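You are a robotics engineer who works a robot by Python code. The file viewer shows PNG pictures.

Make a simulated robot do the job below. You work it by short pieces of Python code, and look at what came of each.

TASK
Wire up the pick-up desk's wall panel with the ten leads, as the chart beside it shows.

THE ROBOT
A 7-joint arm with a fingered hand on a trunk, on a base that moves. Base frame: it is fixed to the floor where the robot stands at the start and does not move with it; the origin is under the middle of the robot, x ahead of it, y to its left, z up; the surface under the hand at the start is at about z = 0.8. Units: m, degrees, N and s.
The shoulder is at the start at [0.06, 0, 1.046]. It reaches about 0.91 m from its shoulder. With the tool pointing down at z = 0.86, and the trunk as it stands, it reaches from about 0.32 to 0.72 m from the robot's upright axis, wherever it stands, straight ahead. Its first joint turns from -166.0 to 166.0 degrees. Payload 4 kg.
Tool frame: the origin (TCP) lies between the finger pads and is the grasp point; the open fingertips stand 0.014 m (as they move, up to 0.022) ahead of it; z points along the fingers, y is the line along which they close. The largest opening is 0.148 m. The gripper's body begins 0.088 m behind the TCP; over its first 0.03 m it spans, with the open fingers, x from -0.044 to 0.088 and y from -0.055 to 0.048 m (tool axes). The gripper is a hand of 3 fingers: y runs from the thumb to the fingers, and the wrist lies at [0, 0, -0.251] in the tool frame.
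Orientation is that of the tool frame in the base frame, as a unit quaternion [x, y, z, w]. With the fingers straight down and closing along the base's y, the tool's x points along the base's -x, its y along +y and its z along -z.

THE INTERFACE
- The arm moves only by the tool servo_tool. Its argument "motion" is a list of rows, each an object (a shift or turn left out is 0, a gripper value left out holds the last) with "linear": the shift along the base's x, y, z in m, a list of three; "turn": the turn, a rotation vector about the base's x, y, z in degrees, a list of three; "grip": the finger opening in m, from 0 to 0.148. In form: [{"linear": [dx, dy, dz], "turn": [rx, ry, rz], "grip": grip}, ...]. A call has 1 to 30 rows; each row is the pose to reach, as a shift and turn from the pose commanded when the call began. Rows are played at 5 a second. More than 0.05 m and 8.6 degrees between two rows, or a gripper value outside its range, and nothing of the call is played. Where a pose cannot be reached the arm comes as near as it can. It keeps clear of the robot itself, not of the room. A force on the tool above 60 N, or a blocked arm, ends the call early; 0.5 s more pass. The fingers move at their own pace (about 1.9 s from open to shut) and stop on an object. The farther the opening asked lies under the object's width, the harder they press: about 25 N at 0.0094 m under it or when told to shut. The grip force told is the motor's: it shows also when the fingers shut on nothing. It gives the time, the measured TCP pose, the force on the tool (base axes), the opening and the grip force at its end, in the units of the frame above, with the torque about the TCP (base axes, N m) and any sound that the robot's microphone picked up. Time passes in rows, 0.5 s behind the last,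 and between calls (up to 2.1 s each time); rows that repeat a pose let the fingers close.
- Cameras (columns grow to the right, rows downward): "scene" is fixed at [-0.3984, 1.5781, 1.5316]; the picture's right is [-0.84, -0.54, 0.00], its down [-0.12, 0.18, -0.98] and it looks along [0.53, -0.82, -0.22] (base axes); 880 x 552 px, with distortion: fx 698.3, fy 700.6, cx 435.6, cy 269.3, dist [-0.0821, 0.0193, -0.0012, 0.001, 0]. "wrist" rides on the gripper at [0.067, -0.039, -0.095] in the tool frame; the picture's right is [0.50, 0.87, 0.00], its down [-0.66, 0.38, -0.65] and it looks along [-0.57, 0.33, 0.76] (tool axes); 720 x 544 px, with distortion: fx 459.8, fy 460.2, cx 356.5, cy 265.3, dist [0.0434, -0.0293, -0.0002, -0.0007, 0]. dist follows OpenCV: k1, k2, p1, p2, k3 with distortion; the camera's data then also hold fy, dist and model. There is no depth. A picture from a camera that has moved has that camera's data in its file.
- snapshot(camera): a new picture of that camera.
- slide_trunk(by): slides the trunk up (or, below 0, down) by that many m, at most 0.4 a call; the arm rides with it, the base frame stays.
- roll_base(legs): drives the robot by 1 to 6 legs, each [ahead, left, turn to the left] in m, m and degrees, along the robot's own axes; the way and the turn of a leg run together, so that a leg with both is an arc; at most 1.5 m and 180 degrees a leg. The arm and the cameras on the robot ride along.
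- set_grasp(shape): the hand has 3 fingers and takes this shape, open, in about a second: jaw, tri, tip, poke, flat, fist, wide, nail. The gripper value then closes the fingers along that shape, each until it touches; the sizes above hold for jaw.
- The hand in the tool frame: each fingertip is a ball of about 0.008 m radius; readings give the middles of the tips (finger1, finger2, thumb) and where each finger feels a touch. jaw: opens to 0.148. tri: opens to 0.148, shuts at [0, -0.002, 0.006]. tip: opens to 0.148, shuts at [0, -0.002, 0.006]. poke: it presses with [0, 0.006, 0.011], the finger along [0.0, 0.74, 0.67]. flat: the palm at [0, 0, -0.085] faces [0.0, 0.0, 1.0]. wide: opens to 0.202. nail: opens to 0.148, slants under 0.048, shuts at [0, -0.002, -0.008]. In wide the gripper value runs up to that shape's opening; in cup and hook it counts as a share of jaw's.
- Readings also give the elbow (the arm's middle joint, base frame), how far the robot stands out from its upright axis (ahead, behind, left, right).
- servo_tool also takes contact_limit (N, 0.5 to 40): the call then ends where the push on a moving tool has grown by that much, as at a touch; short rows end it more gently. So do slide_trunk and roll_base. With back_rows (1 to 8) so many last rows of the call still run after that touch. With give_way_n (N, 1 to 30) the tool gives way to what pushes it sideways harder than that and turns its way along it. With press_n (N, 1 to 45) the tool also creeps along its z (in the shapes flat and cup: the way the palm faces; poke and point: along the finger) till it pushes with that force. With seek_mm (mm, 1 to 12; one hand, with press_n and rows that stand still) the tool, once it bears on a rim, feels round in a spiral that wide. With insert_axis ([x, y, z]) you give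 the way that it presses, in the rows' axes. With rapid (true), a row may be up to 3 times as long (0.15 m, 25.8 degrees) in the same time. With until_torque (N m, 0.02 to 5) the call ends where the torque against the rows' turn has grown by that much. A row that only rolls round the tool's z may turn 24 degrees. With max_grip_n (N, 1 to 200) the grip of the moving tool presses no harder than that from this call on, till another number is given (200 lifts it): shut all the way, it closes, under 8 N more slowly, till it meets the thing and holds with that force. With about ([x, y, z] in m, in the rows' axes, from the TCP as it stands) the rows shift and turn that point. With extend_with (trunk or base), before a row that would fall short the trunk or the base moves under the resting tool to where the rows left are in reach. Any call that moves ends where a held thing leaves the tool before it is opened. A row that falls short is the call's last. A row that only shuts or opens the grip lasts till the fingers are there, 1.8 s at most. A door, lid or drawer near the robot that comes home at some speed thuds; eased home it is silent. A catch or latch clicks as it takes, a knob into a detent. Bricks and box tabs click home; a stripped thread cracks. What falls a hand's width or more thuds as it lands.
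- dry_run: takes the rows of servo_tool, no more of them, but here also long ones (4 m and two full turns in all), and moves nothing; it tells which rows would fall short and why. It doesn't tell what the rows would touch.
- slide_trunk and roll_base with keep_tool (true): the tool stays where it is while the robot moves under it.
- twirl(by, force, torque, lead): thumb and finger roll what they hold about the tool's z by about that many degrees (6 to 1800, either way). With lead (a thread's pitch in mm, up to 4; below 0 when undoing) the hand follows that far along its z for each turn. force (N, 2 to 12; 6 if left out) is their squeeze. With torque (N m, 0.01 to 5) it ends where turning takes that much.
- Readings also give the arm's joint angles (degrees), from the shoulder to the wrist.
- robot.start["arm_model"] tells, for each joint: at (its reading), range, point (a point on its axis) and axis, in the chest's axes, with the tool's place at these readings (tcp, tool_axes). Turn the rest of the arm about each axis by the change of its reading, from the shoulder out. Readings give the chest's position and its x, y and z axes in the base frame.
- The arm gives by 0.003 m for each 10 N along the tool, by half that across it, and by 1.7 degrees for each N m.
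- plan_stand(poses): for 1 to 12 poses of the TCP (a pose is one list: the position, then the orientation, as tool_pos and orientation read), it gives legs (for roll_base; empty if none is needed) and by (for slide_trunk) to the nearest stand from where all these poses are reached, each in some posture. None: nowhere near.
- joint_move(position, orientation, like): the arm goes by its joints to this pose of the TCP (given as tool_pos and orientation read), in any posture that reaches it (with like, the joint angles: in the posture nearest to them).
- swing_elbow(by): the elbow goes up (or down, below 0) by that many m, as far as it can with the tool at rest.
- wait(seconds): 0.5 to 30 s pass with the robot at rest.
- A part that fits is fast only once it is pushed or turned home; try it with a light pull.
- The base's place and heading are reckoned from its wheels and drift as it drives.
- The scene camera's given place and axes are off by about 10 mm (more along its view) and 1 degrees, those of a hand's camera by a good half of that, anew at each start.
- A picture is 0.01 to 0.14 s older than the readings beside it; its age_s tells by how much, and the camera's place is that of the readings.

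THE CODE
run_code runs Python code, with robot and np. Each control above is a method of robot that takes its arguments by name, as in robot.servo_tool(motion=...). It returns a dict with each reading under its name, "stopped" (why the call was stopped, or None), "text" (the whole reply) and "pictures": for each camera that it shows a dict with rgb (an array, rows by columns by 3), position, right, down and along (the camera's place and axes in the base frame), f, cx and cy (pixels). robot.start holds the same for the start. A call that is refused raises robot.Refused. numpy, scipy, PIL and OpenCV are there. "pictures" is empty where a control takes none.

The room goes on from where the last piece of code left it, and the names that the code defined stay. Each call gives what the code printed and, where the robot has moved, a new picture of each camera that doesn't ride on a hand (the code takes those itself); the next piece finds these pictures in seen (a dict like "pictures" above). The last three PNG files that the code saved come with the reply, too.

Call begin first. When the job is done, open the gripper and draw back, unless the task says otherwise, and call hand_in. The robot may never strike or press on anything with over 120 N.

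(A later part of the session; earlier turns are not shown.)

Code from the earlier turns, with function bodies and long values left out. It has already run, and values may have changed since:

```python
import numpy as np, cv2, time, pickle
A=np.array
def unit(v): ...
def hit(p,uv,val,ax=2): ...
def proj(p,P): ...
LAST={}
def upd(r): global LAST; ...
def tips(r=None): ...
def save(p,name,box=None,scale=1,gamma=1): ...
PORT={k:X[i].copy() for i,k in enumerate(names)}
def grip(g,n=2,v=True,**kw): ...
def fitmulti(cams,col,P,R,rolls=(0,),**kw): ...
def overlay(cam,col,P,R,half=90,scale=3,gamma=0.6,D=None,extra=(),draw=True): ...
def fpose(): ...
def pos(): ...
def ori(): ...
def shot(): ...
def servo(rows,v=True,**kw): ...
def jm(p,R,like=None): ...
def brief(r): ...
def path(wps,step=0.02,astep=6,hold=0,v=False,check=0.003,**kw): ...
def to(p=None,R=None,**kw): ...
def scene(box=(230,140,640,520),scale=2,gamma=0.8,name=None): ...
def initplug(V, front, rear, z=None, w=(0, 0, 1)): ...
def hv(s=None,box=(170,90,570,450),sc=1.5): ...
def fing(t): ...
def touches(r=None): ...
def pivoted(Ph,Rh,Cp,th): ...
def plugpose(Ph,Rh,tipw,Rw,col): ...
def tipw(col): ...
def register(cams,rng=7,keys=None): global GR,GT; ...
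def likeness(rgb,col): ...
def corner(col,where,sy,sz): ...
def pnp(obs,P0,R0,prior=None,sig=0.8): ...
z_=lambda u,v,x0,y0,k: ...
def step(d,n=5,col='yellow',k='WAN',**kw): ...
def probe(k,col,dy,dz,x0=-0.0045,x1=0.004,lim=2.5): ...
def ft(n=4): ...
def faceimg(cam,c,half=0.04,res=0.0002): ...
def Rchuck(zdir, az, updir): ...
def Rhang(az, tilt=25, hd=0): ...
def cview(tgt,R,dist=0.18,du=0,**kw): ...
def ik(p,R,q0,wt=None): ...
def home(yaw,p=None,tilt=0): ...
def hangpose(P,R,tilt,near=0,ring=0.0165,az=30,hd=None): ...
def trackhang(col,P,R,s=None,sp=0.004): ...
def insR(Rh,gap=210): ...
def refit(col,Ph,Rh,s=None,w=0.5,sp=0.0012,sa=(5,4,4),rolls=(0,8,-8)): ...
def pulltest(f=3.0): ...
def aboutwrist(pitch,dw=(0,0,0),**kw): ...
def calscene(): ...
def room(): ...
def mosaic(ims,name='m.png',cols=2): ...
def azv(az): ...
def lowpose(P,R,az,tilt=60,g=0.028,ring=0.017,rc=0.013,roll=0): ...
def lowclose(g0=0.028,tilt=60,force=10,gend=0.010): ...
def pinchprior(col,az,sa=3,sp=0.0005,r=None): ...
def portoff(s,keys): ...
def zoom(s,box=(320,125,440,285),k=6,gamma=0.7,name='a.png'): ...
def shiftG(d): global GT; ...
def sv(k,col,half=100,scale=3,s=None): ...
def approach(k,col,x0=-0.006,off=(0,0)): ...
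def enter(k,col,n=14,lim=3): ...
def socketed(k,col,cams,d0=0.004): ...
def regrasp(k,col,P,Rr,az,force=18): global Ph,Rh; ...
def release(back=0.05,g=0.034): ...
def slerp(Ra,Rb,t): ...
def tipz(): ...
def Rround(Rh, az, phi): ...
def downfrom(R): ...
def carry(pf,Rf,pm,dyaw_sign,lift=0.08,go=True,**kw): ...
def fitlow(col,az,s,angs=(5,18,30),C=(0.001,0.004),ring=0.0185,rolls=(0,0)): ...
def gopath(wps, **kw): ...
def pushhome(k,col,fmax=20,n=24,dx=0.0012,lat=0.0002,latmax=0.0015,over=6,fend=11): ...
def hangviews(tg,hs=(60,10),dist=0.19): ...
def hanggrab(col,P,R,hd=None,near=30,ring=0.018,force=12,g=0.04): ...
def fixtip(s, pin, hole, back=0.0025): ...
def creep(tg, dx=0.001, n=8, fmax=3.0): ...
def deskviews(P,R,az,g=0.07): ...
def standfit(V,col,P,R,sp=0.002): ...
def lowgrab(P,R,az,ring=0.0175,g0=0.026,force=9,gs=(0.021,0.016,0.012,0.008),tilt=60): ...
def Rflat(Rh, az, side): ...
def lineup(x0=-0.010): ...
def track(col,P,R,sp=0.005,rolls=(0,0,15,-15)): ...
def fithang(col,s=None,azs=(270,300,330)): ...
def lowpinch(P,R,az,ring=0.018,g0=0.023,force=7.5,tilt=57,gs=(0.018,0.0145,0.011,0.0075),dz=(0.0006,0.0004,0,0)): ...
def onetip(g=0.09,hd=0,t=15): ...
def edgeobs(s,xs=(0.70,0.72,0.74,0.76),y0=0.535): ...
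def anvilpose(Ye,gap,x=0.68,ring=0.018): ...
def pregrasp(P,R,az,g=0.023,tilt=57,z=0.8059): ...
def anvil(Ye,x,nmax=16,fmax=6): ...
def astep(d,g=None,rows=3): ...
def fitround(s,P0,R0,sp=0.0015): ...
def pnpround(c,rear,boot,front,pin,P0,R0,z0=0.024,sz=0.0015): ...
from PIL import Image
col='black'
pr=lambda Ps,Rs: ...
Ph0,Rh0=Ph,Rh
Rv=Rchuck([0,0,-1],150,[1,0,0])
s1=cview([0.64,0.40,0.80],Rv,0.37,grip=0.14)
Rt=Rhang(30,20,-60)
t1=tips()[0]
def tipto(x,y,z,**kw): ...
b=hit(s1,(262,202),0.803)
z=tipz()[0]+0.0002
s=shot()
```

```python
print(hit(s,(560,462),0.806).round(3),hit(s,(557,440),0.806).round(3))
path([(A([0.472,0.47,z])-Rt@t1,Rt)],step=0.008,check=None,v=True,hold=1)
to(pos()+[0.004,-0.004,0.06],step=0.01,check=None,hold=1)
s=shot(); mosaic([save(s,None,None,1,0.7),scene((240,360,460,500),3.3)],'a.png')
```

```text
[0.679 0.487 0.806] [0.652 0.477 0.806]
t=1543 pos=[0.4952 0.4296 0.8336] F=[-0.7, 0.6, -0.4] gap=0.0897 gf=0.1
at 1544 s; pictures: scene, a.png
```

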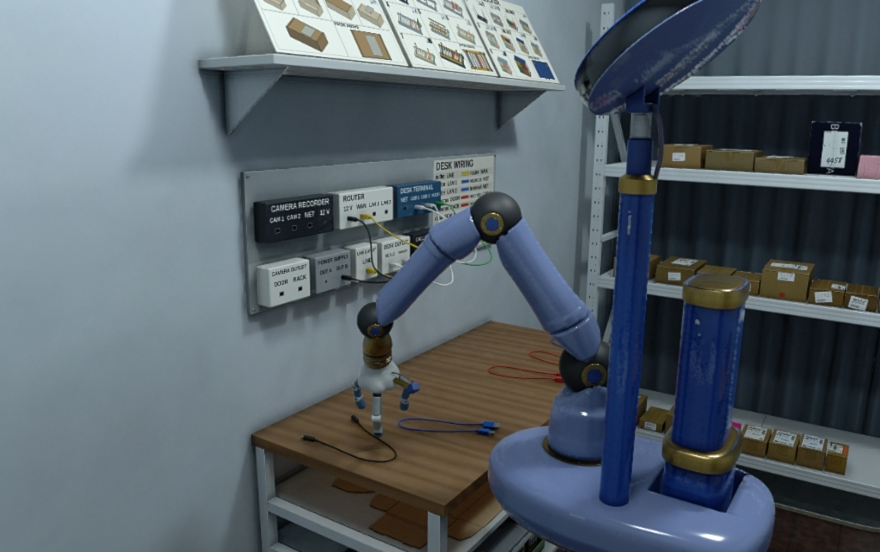

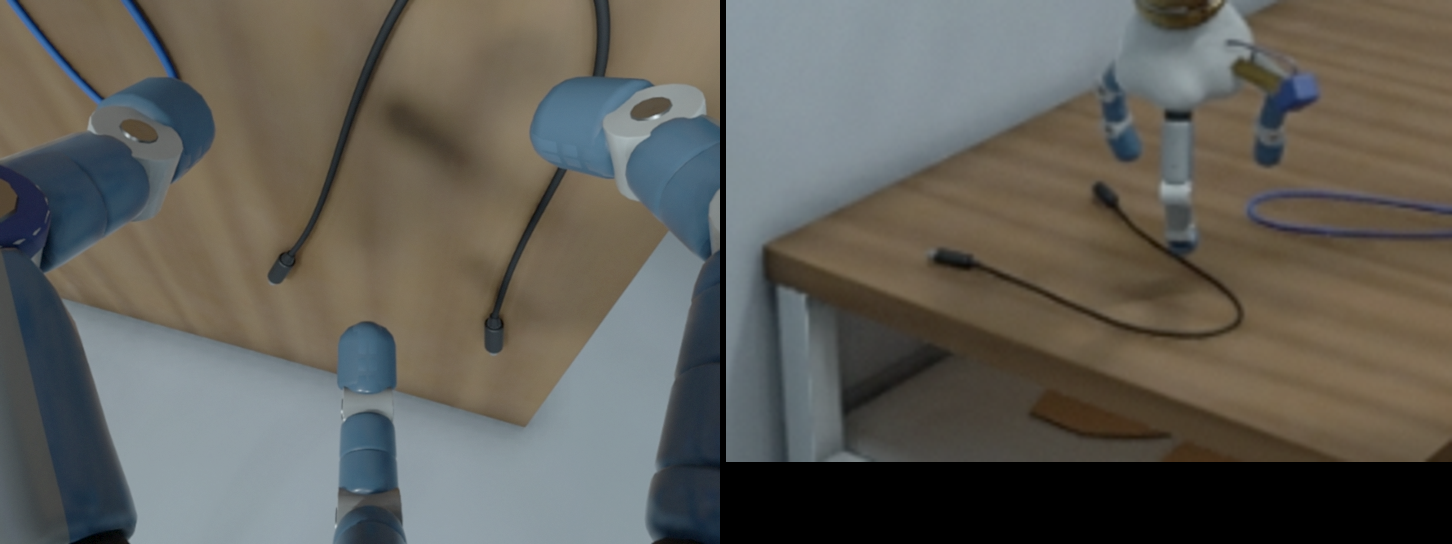

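```python
P,R=initplug([s],[(493,345)],[(494.5,324)],z=0.8059); print(P,R[:,0])
P,R,s_,n_=fitmulti([s],col,P,R,rolls=(0,0),sp=0.002,sa=(2,3,3),prior=pr); print(P,R[:,0],s_/n_)
overlay(s,col,P,R,half=50,scale=6).save('a.png')
po,pc,Rg=lowpose(P,R,270,g=0.023,ring=0.018,tilt=57)
Ph,Rh=Ph0,Rh0; pa,Ra=anvilpose(0.5344,0.005,x=0.69)
Rw=Rround(Rh,270,-40)@Rh; pi_,Ri=plugpose(Ph,Rh,PORT['C12'],Rw,col)
for q0 in ([0,40,0,110,0,-25,160],[0,40,0,110,0,-25,-160],[0,40,0,110,150,25,0],[0,40,0,110,-150,25,0]):
    q=q0
    for (p_,R_) in ((po,Rg),(pa,Ra),(pi_,Ri)):
        q,e=ik(p_,R_,q); print(q.round(0),round(e,2),end=' | ')
    print()
```

```text
[0.6816 0.484  0.8059] [0.987  0.1608 0.    ]
[0.6822 0.4842 0.8059] [ 0.9829  0.1839 -0.0045] 0.6613005691107909
[ -9.  50.   8. 114.   8. -41. 170.] 0.01 | [-31.  66.  10.  83.  74. -61.  93.] 0.0 | [ -3.  17.  11.  76. 126. -42.  15.] 0.0 | 
[ -25.   50.  -11.  114.    1.  -40. -170.] 0.02 | [-47.  66. -14.  83. -91.  46. -84.] 0.01 | [ -20.   17.  -12.   76.  -44.   38. -170.] 0.01 | 
[-62.  73. -58. 114. 162.  47.  70.] 0.3 | [-73.  85. -58.  83. 155. -17.  63.] 0.0 | [-45.  22. -50.  76. 162. -33.  -5.] 0.02 | 
[  17.   60.   40.  114. -162.   47.  -44.] 0.29 | [ -11.   74.   41.   83. -126.   80.  -97.] 0.0 | [  19.   21.   42.   76.  -68.   49. -159.] 0.0 |
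at 1544 s; pictures: a.png
```

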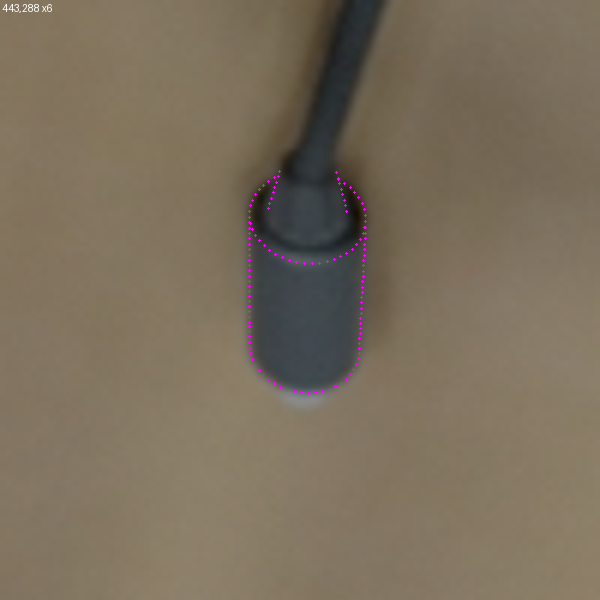

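```python
to([0.50,0.44,0.96],step=0.03,check=None,grip=0.04)
p2=po+[-0.07,0,0.10]; q,e=ik(p2,Rg,[10,40,30,114,15,-35,150],wt=[0.002,0.002,0.02,0.002,0.002,0.002,0.1]); print(q.round(0),e)
jm(p2,Rg,q)
P,R,im=pregrasp(P,R,270); im.save('a.png'); print(brief(LAST),LAST['joint angles'],LAST['elbow'])
```

```text
[ 12.  33.  35. 131.  23. -42. 150.] 0.0014404541547835149
t=1548 pos=[0.5939 0.4809 0.9205] F=[0.0, -0.2, -0.6] gap=0.0392 gf=0.1 [13.1, 33.2, 35.7, 131.2, 23.5, -41.2, 149.5]
shift [-1.8  0.2  0.1] [ 0.98  0.2  -0.  ] 0.47
t=1551 pos=[0.6634 0.4796 0.8338] F=[0.22, 0.11, -0.35] gap=0.0225 gf=0.1 [10.8, 53.2, 31.1, 114.9, 16.0, -43.6, 146.3] [0.3556, 0.2949, 1.2422]
at 1551 s; pictures: scene, a.png
```

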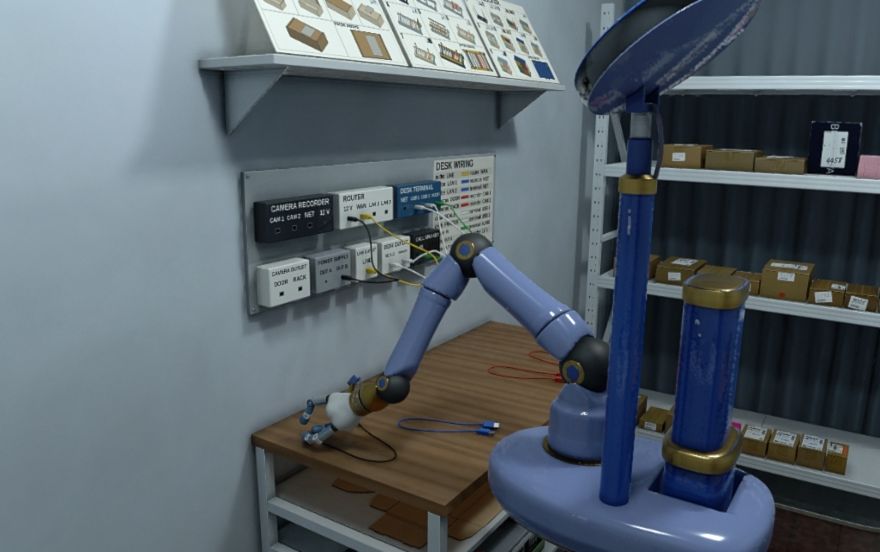

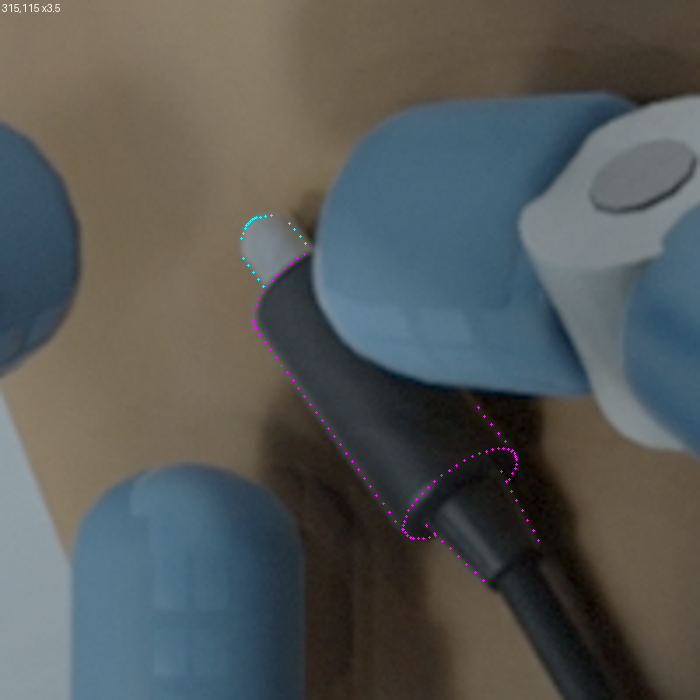

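```python
eo=edgeobs(shot(),xs=(0.58,0.60,0.62,0.64,0.66,0.68,0.70,0.72,0.75,0.77,0.79)); print(eo.T)
lowpinch(P,R,270,gs=(0.018,0.0145,0.0105,0.006),force=4)
to(pos()+[0,0,0.006],step=0.003,hold=1,check=None,v=True)
s=shot(); Ph,Rh,c=fitlow(col,270,s,angs=(30,36),C=(-0.004,0.007)); T=touches(); im0=overlay(c,col,Ph,Rh,half=110,scale=3)
Cc=Ph-0.018*Rh[:,0]; print(Cc)
if T[0] is not None and T[1] is not None and abs(Cc[0])<0.0015 and 0.005<Cc[1]<0.0105 and abs(Rh[1,0]+0.57)<0.12:
    Ye=float(np.median(eo[:,1])) if len(eo) else 0.5344
    im=anvil(Ye,0.68,nmax=13,fmax=5); mosaic([im0,im,hv()],'a.png',3)
else: im0.save('a.png')
```

```text
[[0.77   0.79  ]
 [0.5339 0.5333]]
t=1555 pos=[0.661  0.4796 0.8205] F=[-0.4, 0.0, 0.3] gap=0.0226 gf=0.2 STOPPED: stopped in row 5: the force on the tool changed by as much as was asked touch:[-,[-.0201,.0156,.0108],-]
tips [0.8101 0.8096 0.833 ] off [-0.6 -1.   0.4]
0.018 [0.8107 0.8102 0.832 ] [[0.0135, 0.0077, 0.0062], [-0.0156, 0.0084, 0.0057], [-0.0003, -0.0173, 0.0055]] gf 0.0 [False, False, False] None
0.0145 [0.8115 0.8113 0.8292] [[0.0135, 0.0074, 0.0057], [-0.0129, 0.007, 0.0063], [-0.0005, -0.014, 0.006]] gf 0.0 [False, False, False] None
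0.0105 [0.8117 0.8112 0.8279] [[0.0124, 0.0068, 0.0062], [-0.0116, 0.007, 0.0065], [0.0003, -0.0127, 0.0064]] gf 0.1 [True, True, False] None
0.006 [0.8147 0.8134 0.8245] [[0.0108, 0.0038, 0.0052], [-0.011, 0.0051, 0.0054], [-0.0003, -0.0073, 0.0043]] gf 3.6 [True, True, False] None
t=1558 pos=[0.6616 0.4796 0.8207] F=[-0.12, 0.27, 0.06] gap=0.0088 gf=3.6 touch:[[.005,.006,.0065],[-.005,.0061,.0061],-]
t=1559 pos=[0.6618 0.48   0.8252] F=[0.5, 0.1, -0.6] gap=0.0084 gf=3.9 touch:[[.0051,.0052,.0065],[-.0049,.0054,.0053],-]
in hand [ 0.0008 -0.0027  0.0228] [ 0.035 -0.568  0.822] [-0.999 -0.02   0.029] [0.28, 0.32]
[0.0002 0.0075 0.008 ]
t=1563 pos=[0.6771 0.5485 0.8157] F=[-1.0, 0.3, 0.7] gap=0.0083 gf=3.6 touch:[[.0055,.005,.0065],[-.0049,.0056,.0073],-]
0.8 F0.0 side-0.3 off[-2.1 -2.9] thFalse gf4
1.0 F-0.3 side0.4 off[-2.2 -3.7] thFalse gf4
3.4 F0.3 side0.1 off[-0.8 -2.1] thFalse gf4
3.4 F0.6 side-0.0 off[-1.5 -2.6] thFalse gf4
4.6 F2.6 side-0.4 off[-2.3 -1.7] thFalse gf4
4.6 F2.8 side-0.0 off[-2.2 -1.5] thFalse gf4
4.1 F3.9 side-0.2 off[-1.2 -0.9] thTrue gf4
4.4 F4.9 side-0.5 off[-0.6 -1.4] thTrue gf4
6.2 F6.4 side-1.4 off[-1.  -0.7] thTrue gf4
[[0.0109, 0.0009, 0.0053], [-0.012, 0.0024, 0.0052], [0.0002, -0.009, 0.0042]]
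at 1569 s; pictures: scene, a.png
```

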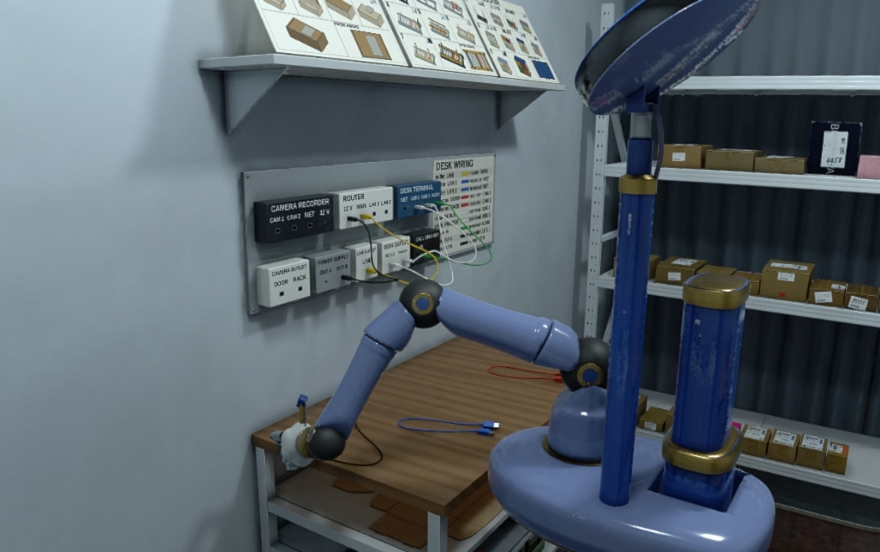

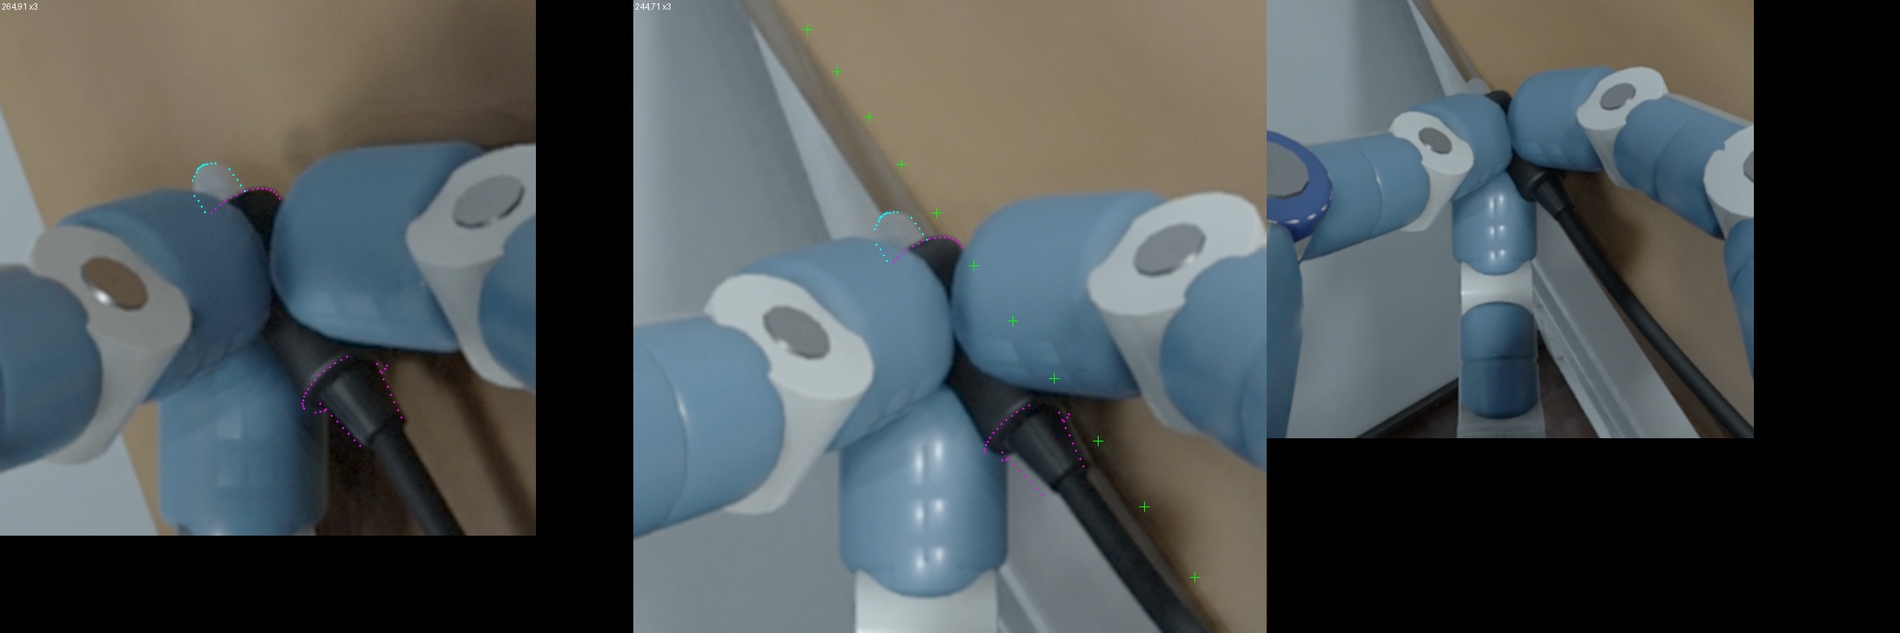

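```python
n=unit([0,1,1]); pa=pos()
astep(0,0.0095); astep(0.001,0.013)
for i in range(9):
    f,T=astep(0.001)
    if T[2] is not None and f>1.5 or f>5: break
hv().save('a.png')
```

```text
-1.2 F2.3 side-1.2 off[-0.5 -0.5] thFalse gf0 gap0.0095 [[0.0142, 0.0058], [-0.011, 0.0082], [-0.0005, -0.0117]] None
2.4 F1.1 side-0.5 off[-6.7] thTrue gf0 gap0.0133 [[0.0106, 0.0086], [-0.0127, 0.008], [-0.0001, -0.0133]] None
4.7 F0.9 side0.2 off[] thTrue gf0 gap0.0149 [[0.0118, 0.0078], [-0.0127, 0.008], [-0.0004, -0.0145]] None
4.9 F2.3 side0.3 off[] thTrue gf0 gap0.0136 [[0.013, 0.007], [-0.0127, 0.008], [0.0007, -0.0171]] None
at 1576 s; pictures: scene, a.png
```

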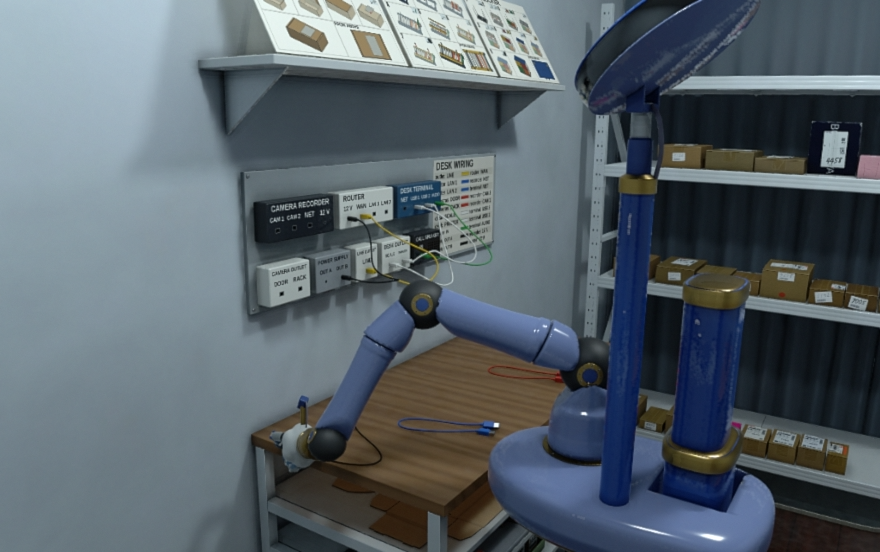

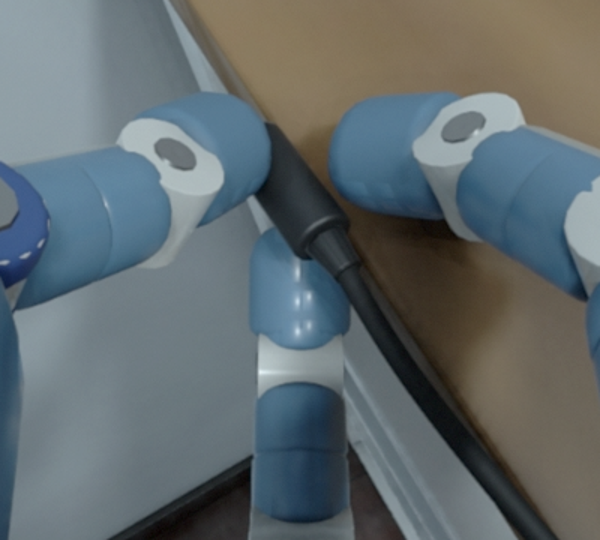

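```python
grip(0,n=3,max_grip_n=11); print(tips().round(4).tolist())
T=touches()
if all(t is not None for t in T):
    gopath([(pos()+[0,0.004,0.012],ori()),(pos()+[0,-0.02,0.035],ori())],step=0.005,hold=2,check=None,v=True)
s=shot(); Ph,Rh,c=fitlow(col,270,s,angs=(10,22,32),C=(0.001,0.004)); print(Ph-0.018*Rh[:,0])
mosaic([overlay(c,col,Ph,Rh,half=110,scale=3),hv(s)],'a.png'); print(tips().round(4).tolist())
```

```text
t=1577 pos=[0.6776 0.5408 0.8074] F=[-0.07, 2.43, 1.96] gap=0.0080 gf=10.2 touch:[[.005,.0014,.0061],[-.0059,.0029,.0072],[-.0003,-.0103,.0078]]
[[0.0094, 0.0028, 0.0064], [-0.0097, 0.0052, 0.0064], [0.0007, -0.0149, 0.006]]
t=1580 pos=[0.6781 0.5194 0.8418] F=[-0.06, -0.01, -0.09] gap=0.0080 gf=10.6 touch:[[.0039,.002,.0045],[-.0056,.0021,.0054],[-.0012,-.0087,.0082]]
in hand [-0.0019 -0.0082  0.0187] [-0.062 -0.458  0.887] [-0.998  0.02  -0.059] [0.42, 0.41, 0.41]
[-0.0008  0.0001  0.0027]
[[0.0089, 0.0039, 0.0056], [-0.0097, 0.0052, 0.0064], [0.0007, -0.0149, 0.006]]
at 1580 s; pictures: scene, a.png
```

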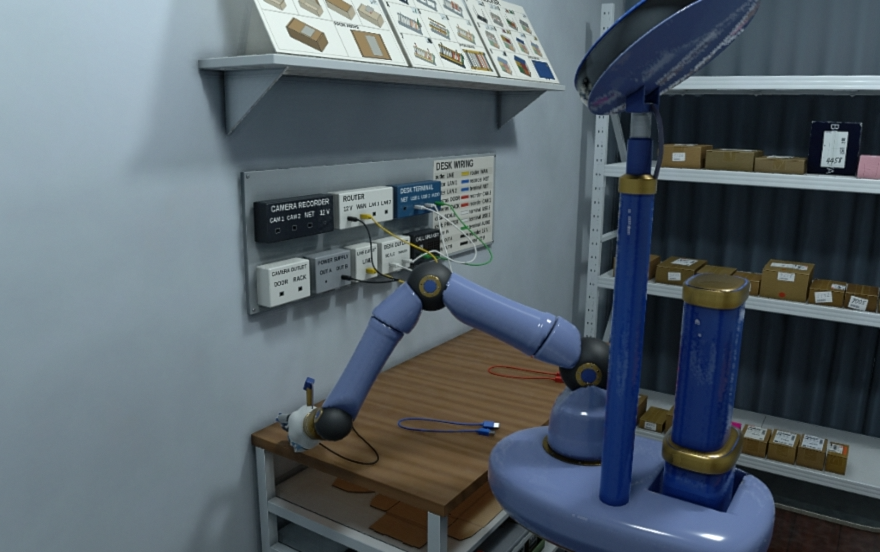

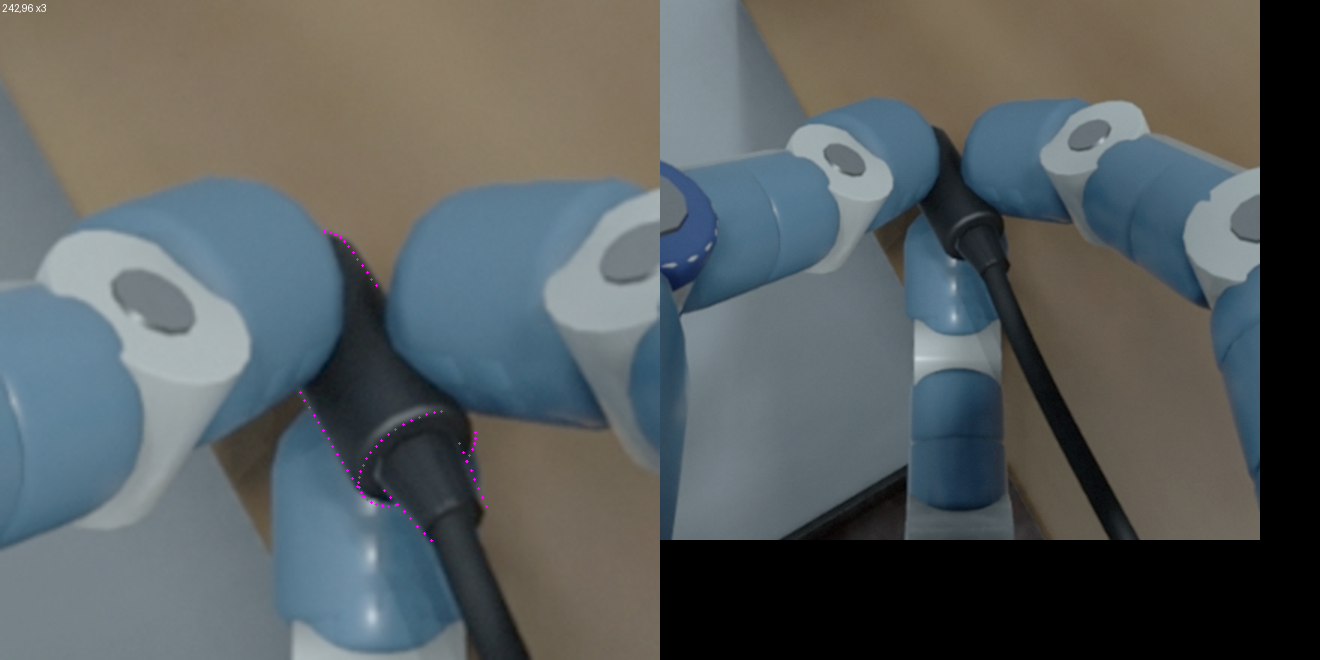

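```python
K='C12'; Rw=Rround(Rh,270,-35)@Rh
pf,Rf=plugpose(Ph,Rh,PORT[K]+[-0.035,0,0],Rw,col); p0,R0=fpose()
wps=[(A([0.66,0.47,0.92]),slerp(R0,Rf,0.4)),(A([0.65,0.43,1.05]),slerp(R0,Rf,0.8)),(A([0.66,0.41,1.20]),Rf),(A([0.67,0.38,1.275]),Rf),(pf,Rf)]
gopath(wps,step=0.015,astep=4,hold=3,check=None,v=True); print(LAST['joint angles'],pf)
s=shot(); P1,R1,c=fitround(s,Ph,Rh); print(P1-0.015*R1[:,0],tips().round(4).tolist())
mosaic([overlay(c,col,P1,R1,half=80,scale=5),save(s,None,None,1,0.7)],'a.png')
```

```text
t=1592 pos=[0.6828 0.3213 1.2824] F=[0.23, 0.2, -0.24] gap=0.0083 gf=11.5 touch:[[.0041,.0018,.0053],[-.006,.0022,.0063],[-.0012,-.0081,.0067]]
[1.6, 7.0, 12.5, 95.1, 106.6, -29.5, 40.9] [0.6829 0.3198 1.2818]
in hand [-0.0018 -0.0058  0.02  ] [-0.057 -0.322  0.945] 0.36
[-0.0009 -0.001   0.0059] [[0.0089, 0.0039, 0.0056], [-0.0097, 0.0052, 0.0064], [0.0003, -0.0135, 0.0043]]
at 1592 s; pictures: scene, a.png
```

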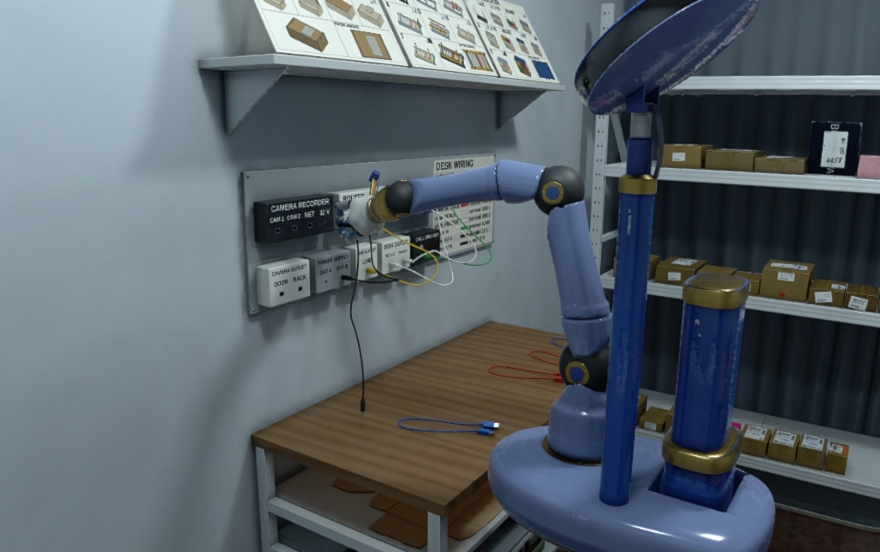

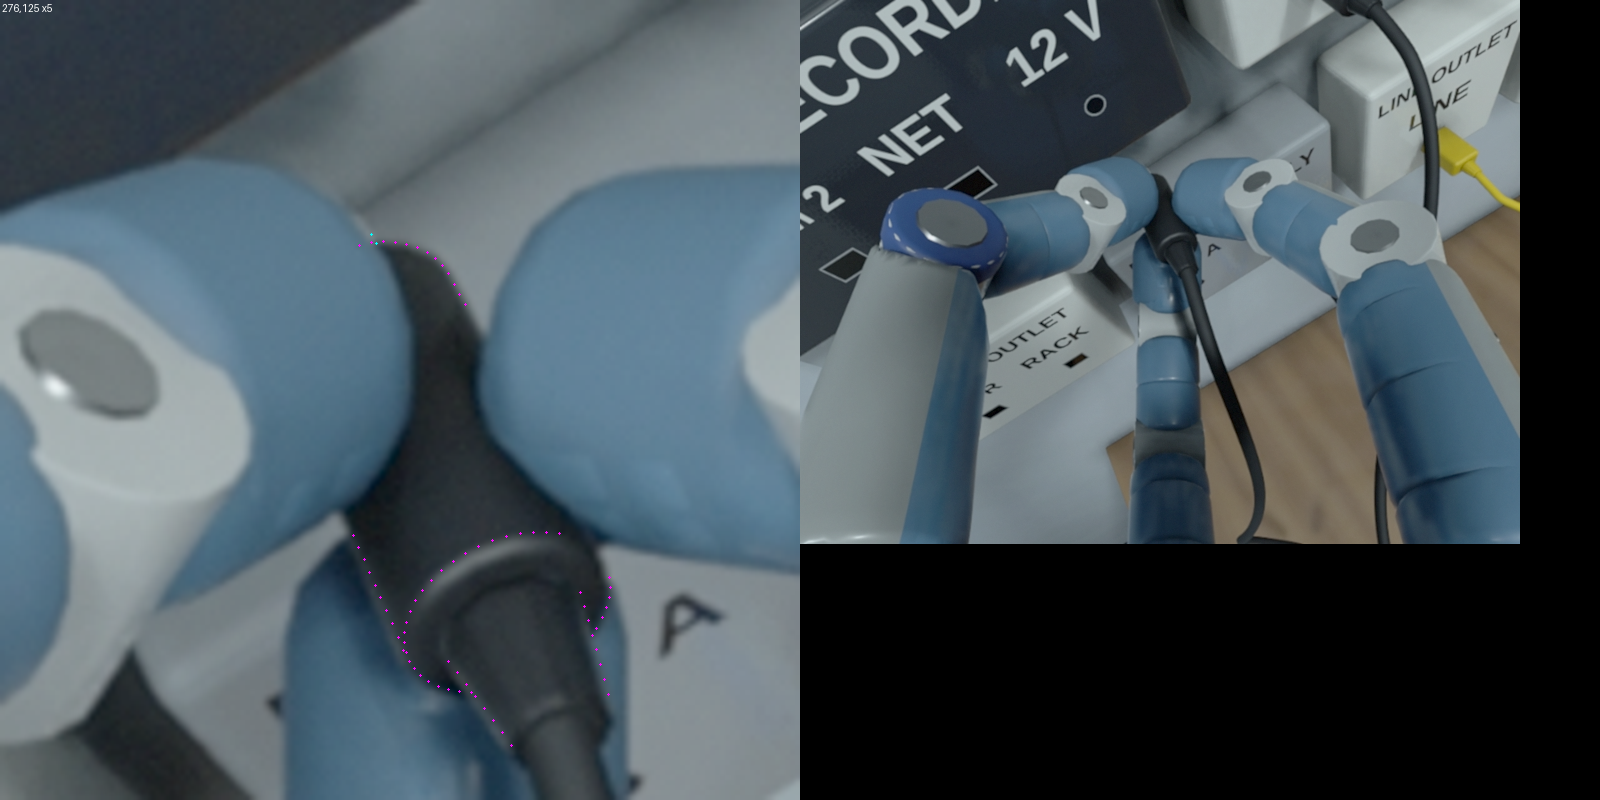

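```python
Ph,Rh=P1,R1; Rw=Rround(Rh,270,-35)@Rh
approach(K,col,x0=-0.018); s=shot(); d=portoff(s,[K,'CNET']); print(d)
if K in d and np.linalg.norm(d[K])<0.003: shiftG(d[K])
s=shot(); P1,R1,c=fitround(s,Ph,Rh); print(P1-0.015*R1[:,0],tips().round(4).tolist()); Ph,Rh=P1,R1
mosaic([overlay(c,col,P1,R1,half=80,scale=5),sv(K,col,half=110,scale=3.6,s=s)],'a.png')
```

```text
tip-port [-18.9  -0.9  -1. ]
port offsets {'C12': array([-0.2, -0.3])}
{'C12': array([ 0.    , -0.0002, -0.0003])}
in hand [-0.0016 -0.005   0.0194] [-0.075 -0.225  0.971] 0.34
[-0.0005 -0.0016  0.0048] [[0.0089, 0.0039, 0.0056], [-0.0097, 0.0052, 0.0064], [0.0, -0.0131, 0.0062]]
at 1598 s; pictures: scene, a.png
```

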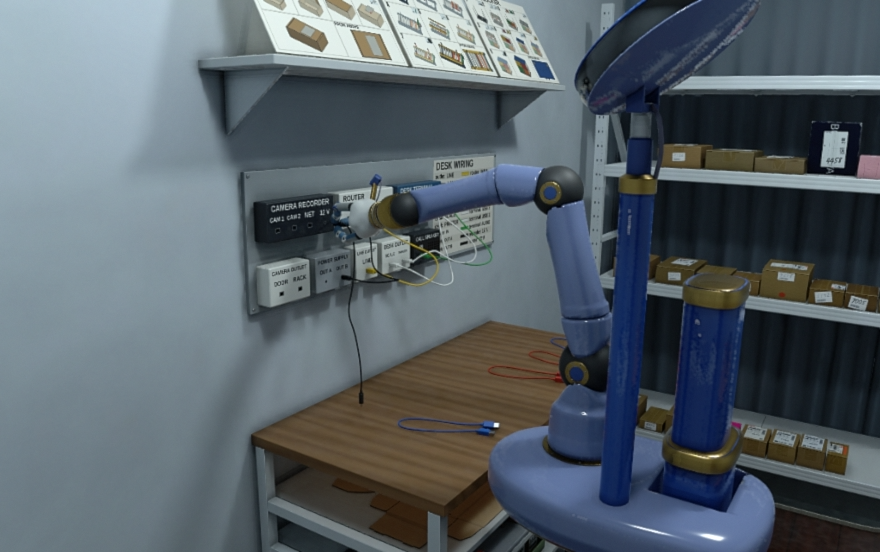

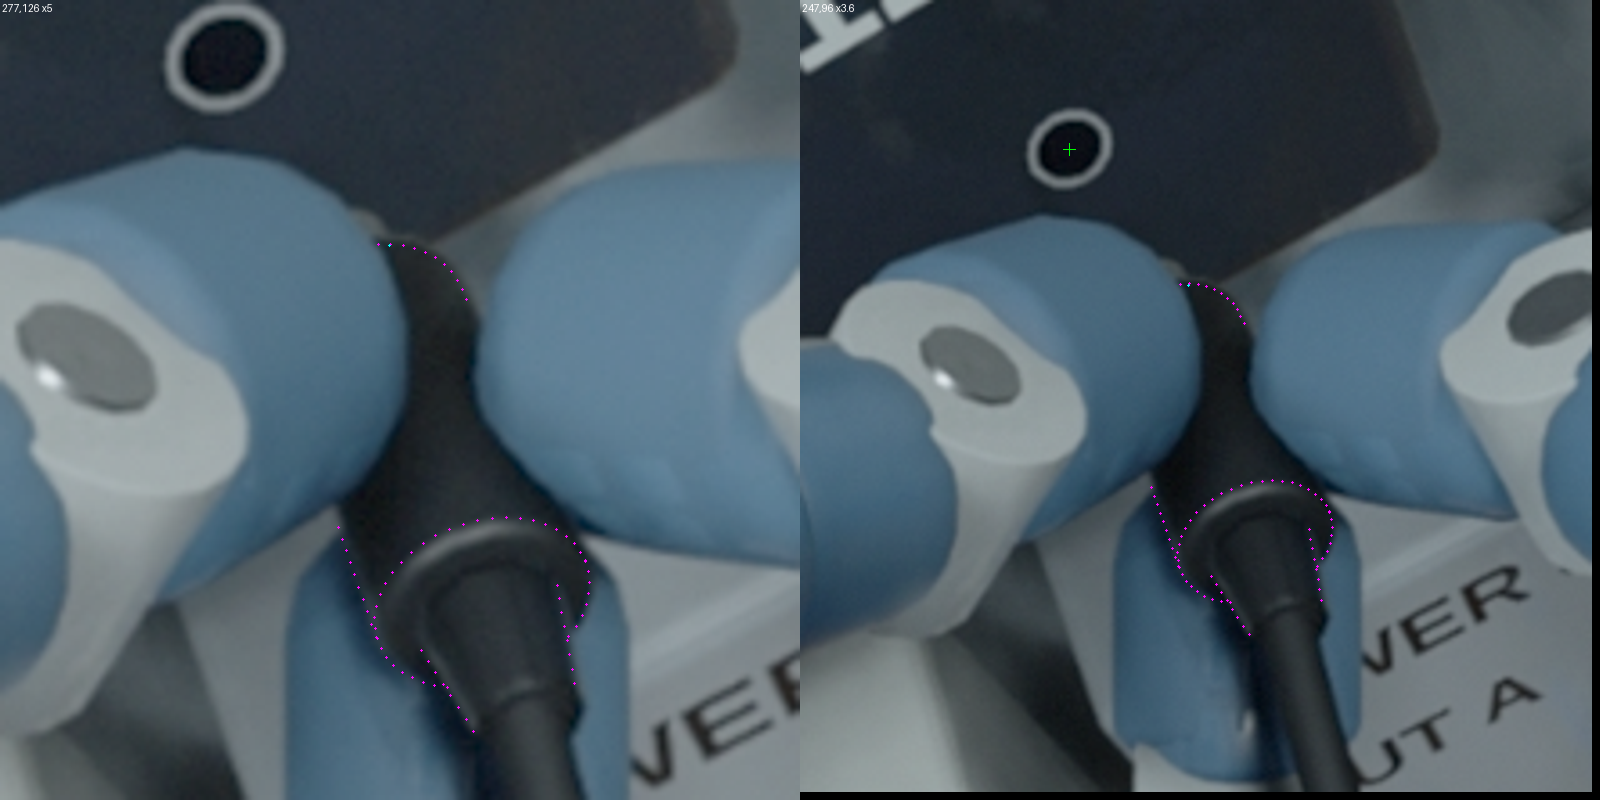

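```python
grip(0,n=2,max_grip_n=14); Rw=Rround(Rh,270,-35)@Rh; approach(K,col,x0=-0.014); upd(robot.wait(seconds=3))
s=shot(); P1,R1,c=fitround(s,Ph,Rh); print(P1-0.015*R1[:,0],tips().round(4).tolist())
mosaic([overlay(c,col,P1,R1,half=80,scale=5),zoom(s,(310,140,420,290),6,name=None)],'a.png')
for x in (-0.0335,-0.0255,0,0.0096-0.00275): print(x,proj(c,P1+x*R1[:,0]))
```

```text
t=1599 pos=[0.6985 0.319  1.2811] F=[0.11, 0.01, -0.54] gap=0.0083 gf=13.8 touch:[[.0035,.001,.0043],[-.0053,.0022,.0048],[-.0009,-.0088,.0068]]
tip-port [-14.1  -0.6   0.3]
in hand [-0.0016 -0.0044  0.0198] [-0.064 -0.187  0.98 ] 0.35
[-0.0007 -0.0016  0.0051] [[0.0089, 0.0039, 0.0056], [-0.0089, 0.0048, 0.0054], [0.0003, -0.0134, 0.0052]]
-0.0335 [378.2141 267.2611]
-0.0255 [371.2688 246.3589]
0 [352.9969 191.329 ]
0.006849999999999999 [348.8824 178.93  ]
at 1603 s; pictures: scene, a.png
```

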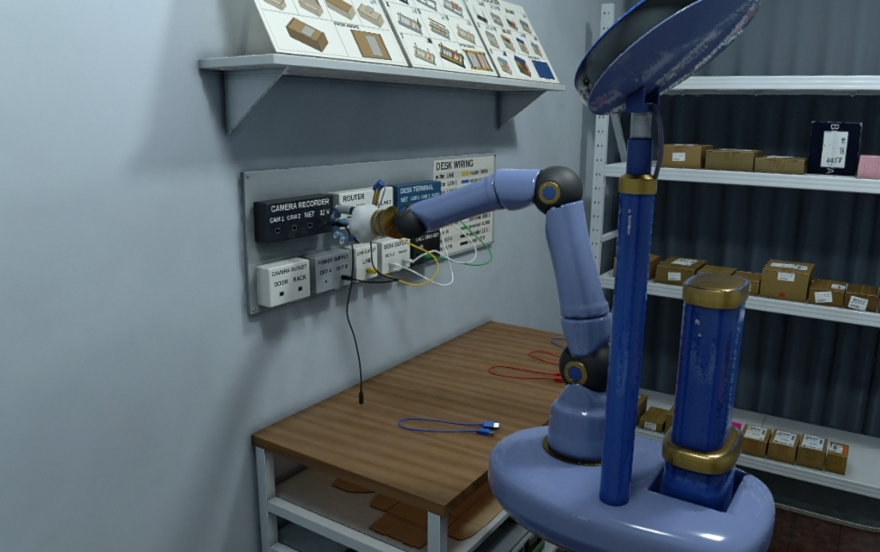

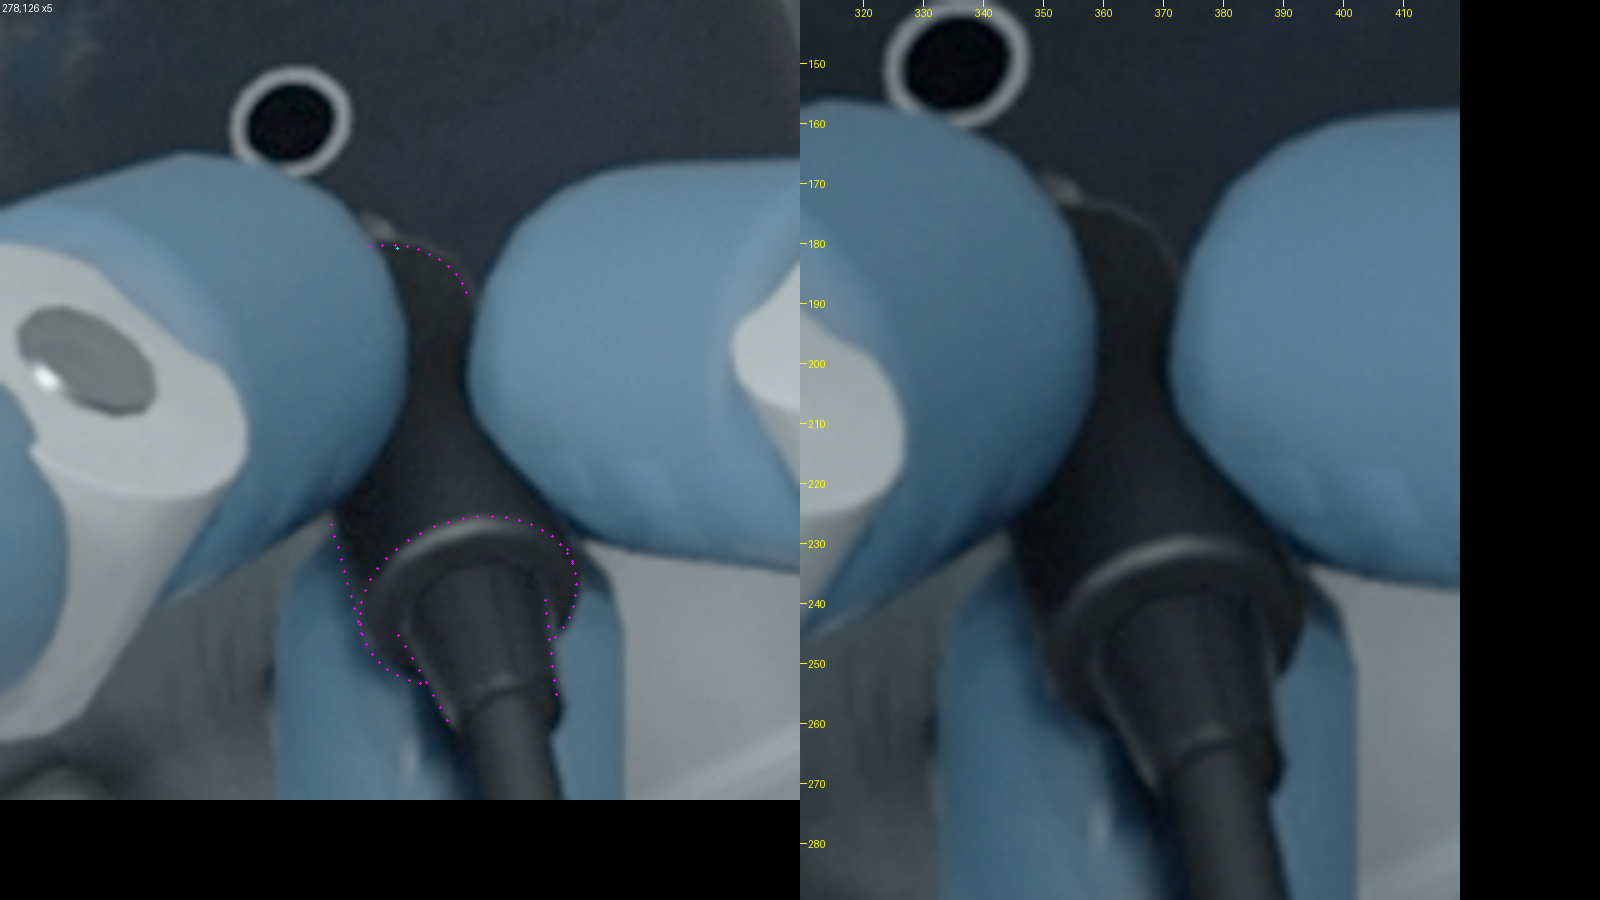

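```python
Ph,Rh=pnpround(c,(372,247),(379,269.5),(353.3,189.8),(349,177),P1,R1,z0=0.0205)
Rw=Rround(Rh,270,-35)@Rh
tg,im=lineup(); creep(tg,n=12,fmax=3.5)
s=shot(); mosaic([im,sv(K,col,half=75,scale=5,s=s)],'a.png'); print(((tipw(col)-PORT[K])*1000).round(1))
```

```text
pnp res [-0.   0.4  0.  -0.4 -0.   0.1  0.  -0.2]
[-0.0011 -0.0046  0.0197] [-0.035 -0.208  0.978]
tip-port [-9.6 -0.8  0.4]
port offsets {}
-3.0,0.8,0.3:0.3 | -1.7,0.3,-0.2:0.3 | -1.0,0.1,0.2:0.1 | -0.6,-0.6,0.9:-0.1 | 0.9,0.7,-1.0:0.5 | 2.2,0.6,1.4:0.4 | 2.0,0.4,-0.4:1.1 | 2.6,-0.2,-0.3:2.9 | 2.9,0.5,-0.3:3.3 | 3.8,-0.1,-0.4:4.6
[ 3.8 -0.1 -0.3]
at 1619 s; pictures: scene, a.png
```

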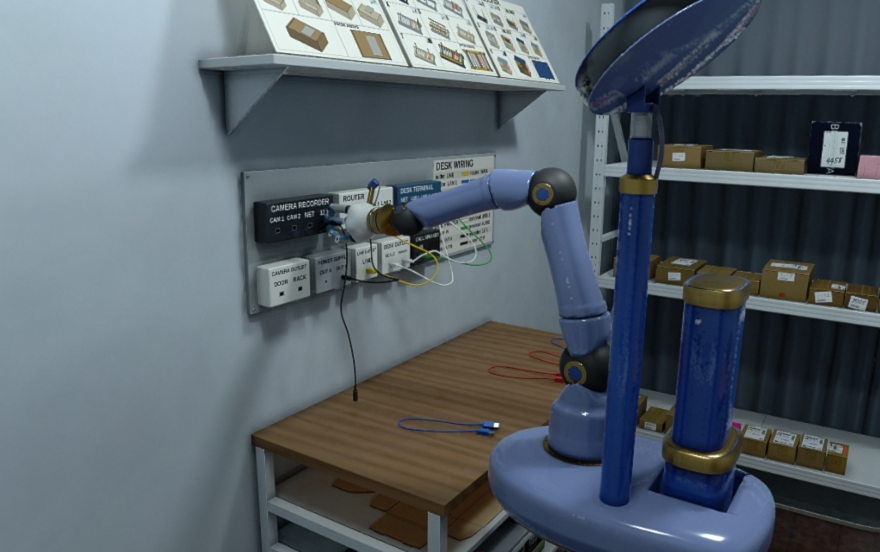

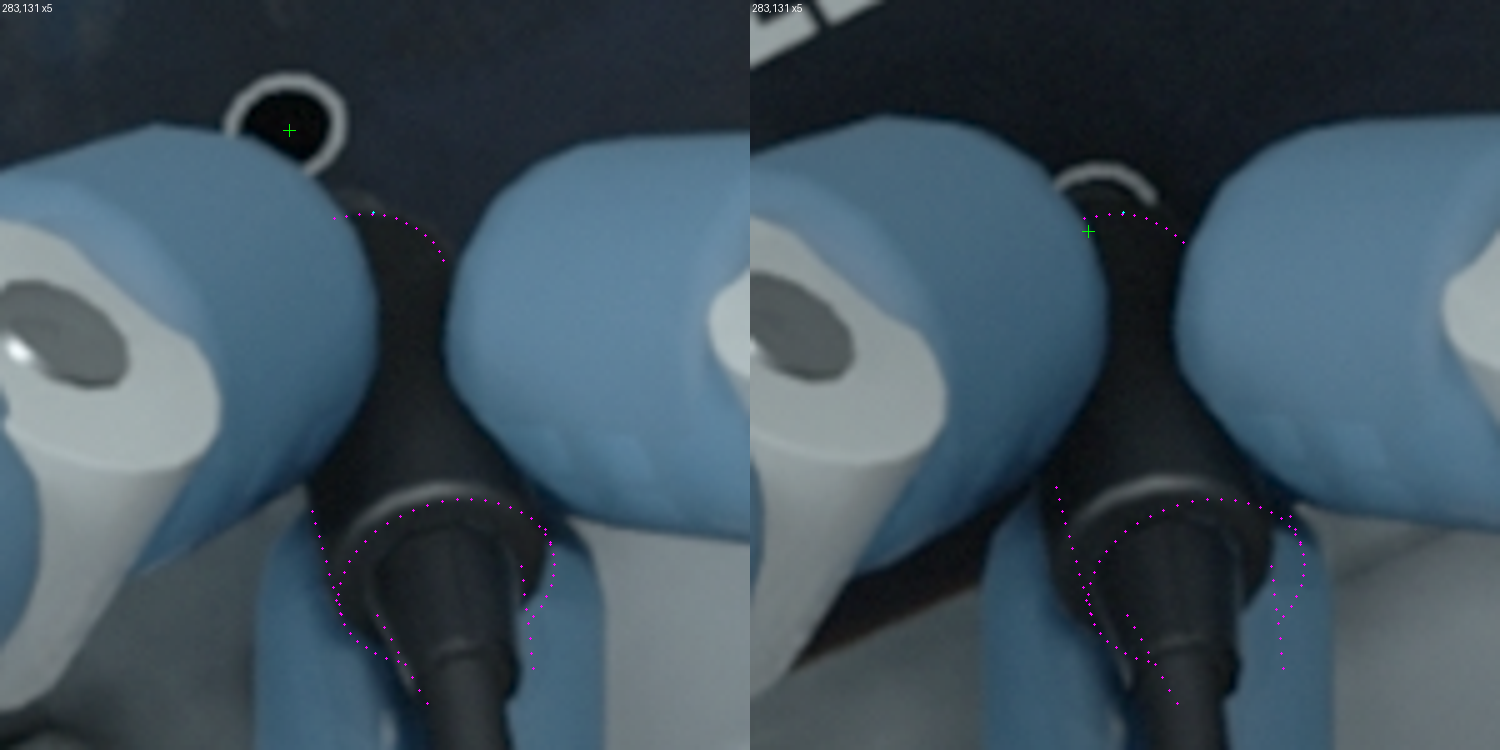

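```python
P1,R1,c=fitround(s,Ph,Rh); print(P1-0.015*R1[:,0], 'axis world',(s['R']@R1[:,0]).round(3))
mosaic([overlay(c,col,P1,R1,half=75,scale=5,gamma=0.45),zoom(s,(310,140,420,290),6,gamma=0.4,name=None)],'a.png'); print(brief(LAST))
```

```text
in hand [ 0.0008 -0.0056  0.018 ] [ 0.023 -0.14   0.99 ] 0.35
[ 0.0005 -0.0035  0.0031] axis world [ 0.996 -0.087 -0.023]
t=1619 pos=[0.7217 0.3188 1.28  ] F=[-4.62, 1.69, 1.36] gap=0.0098 gf=13.9 touch:[[.005,-.0005,.0049],[-.0038,.0,.0052],[-.0002,-.0099,.0061]]
at 1619 s; pictures: a.png
```

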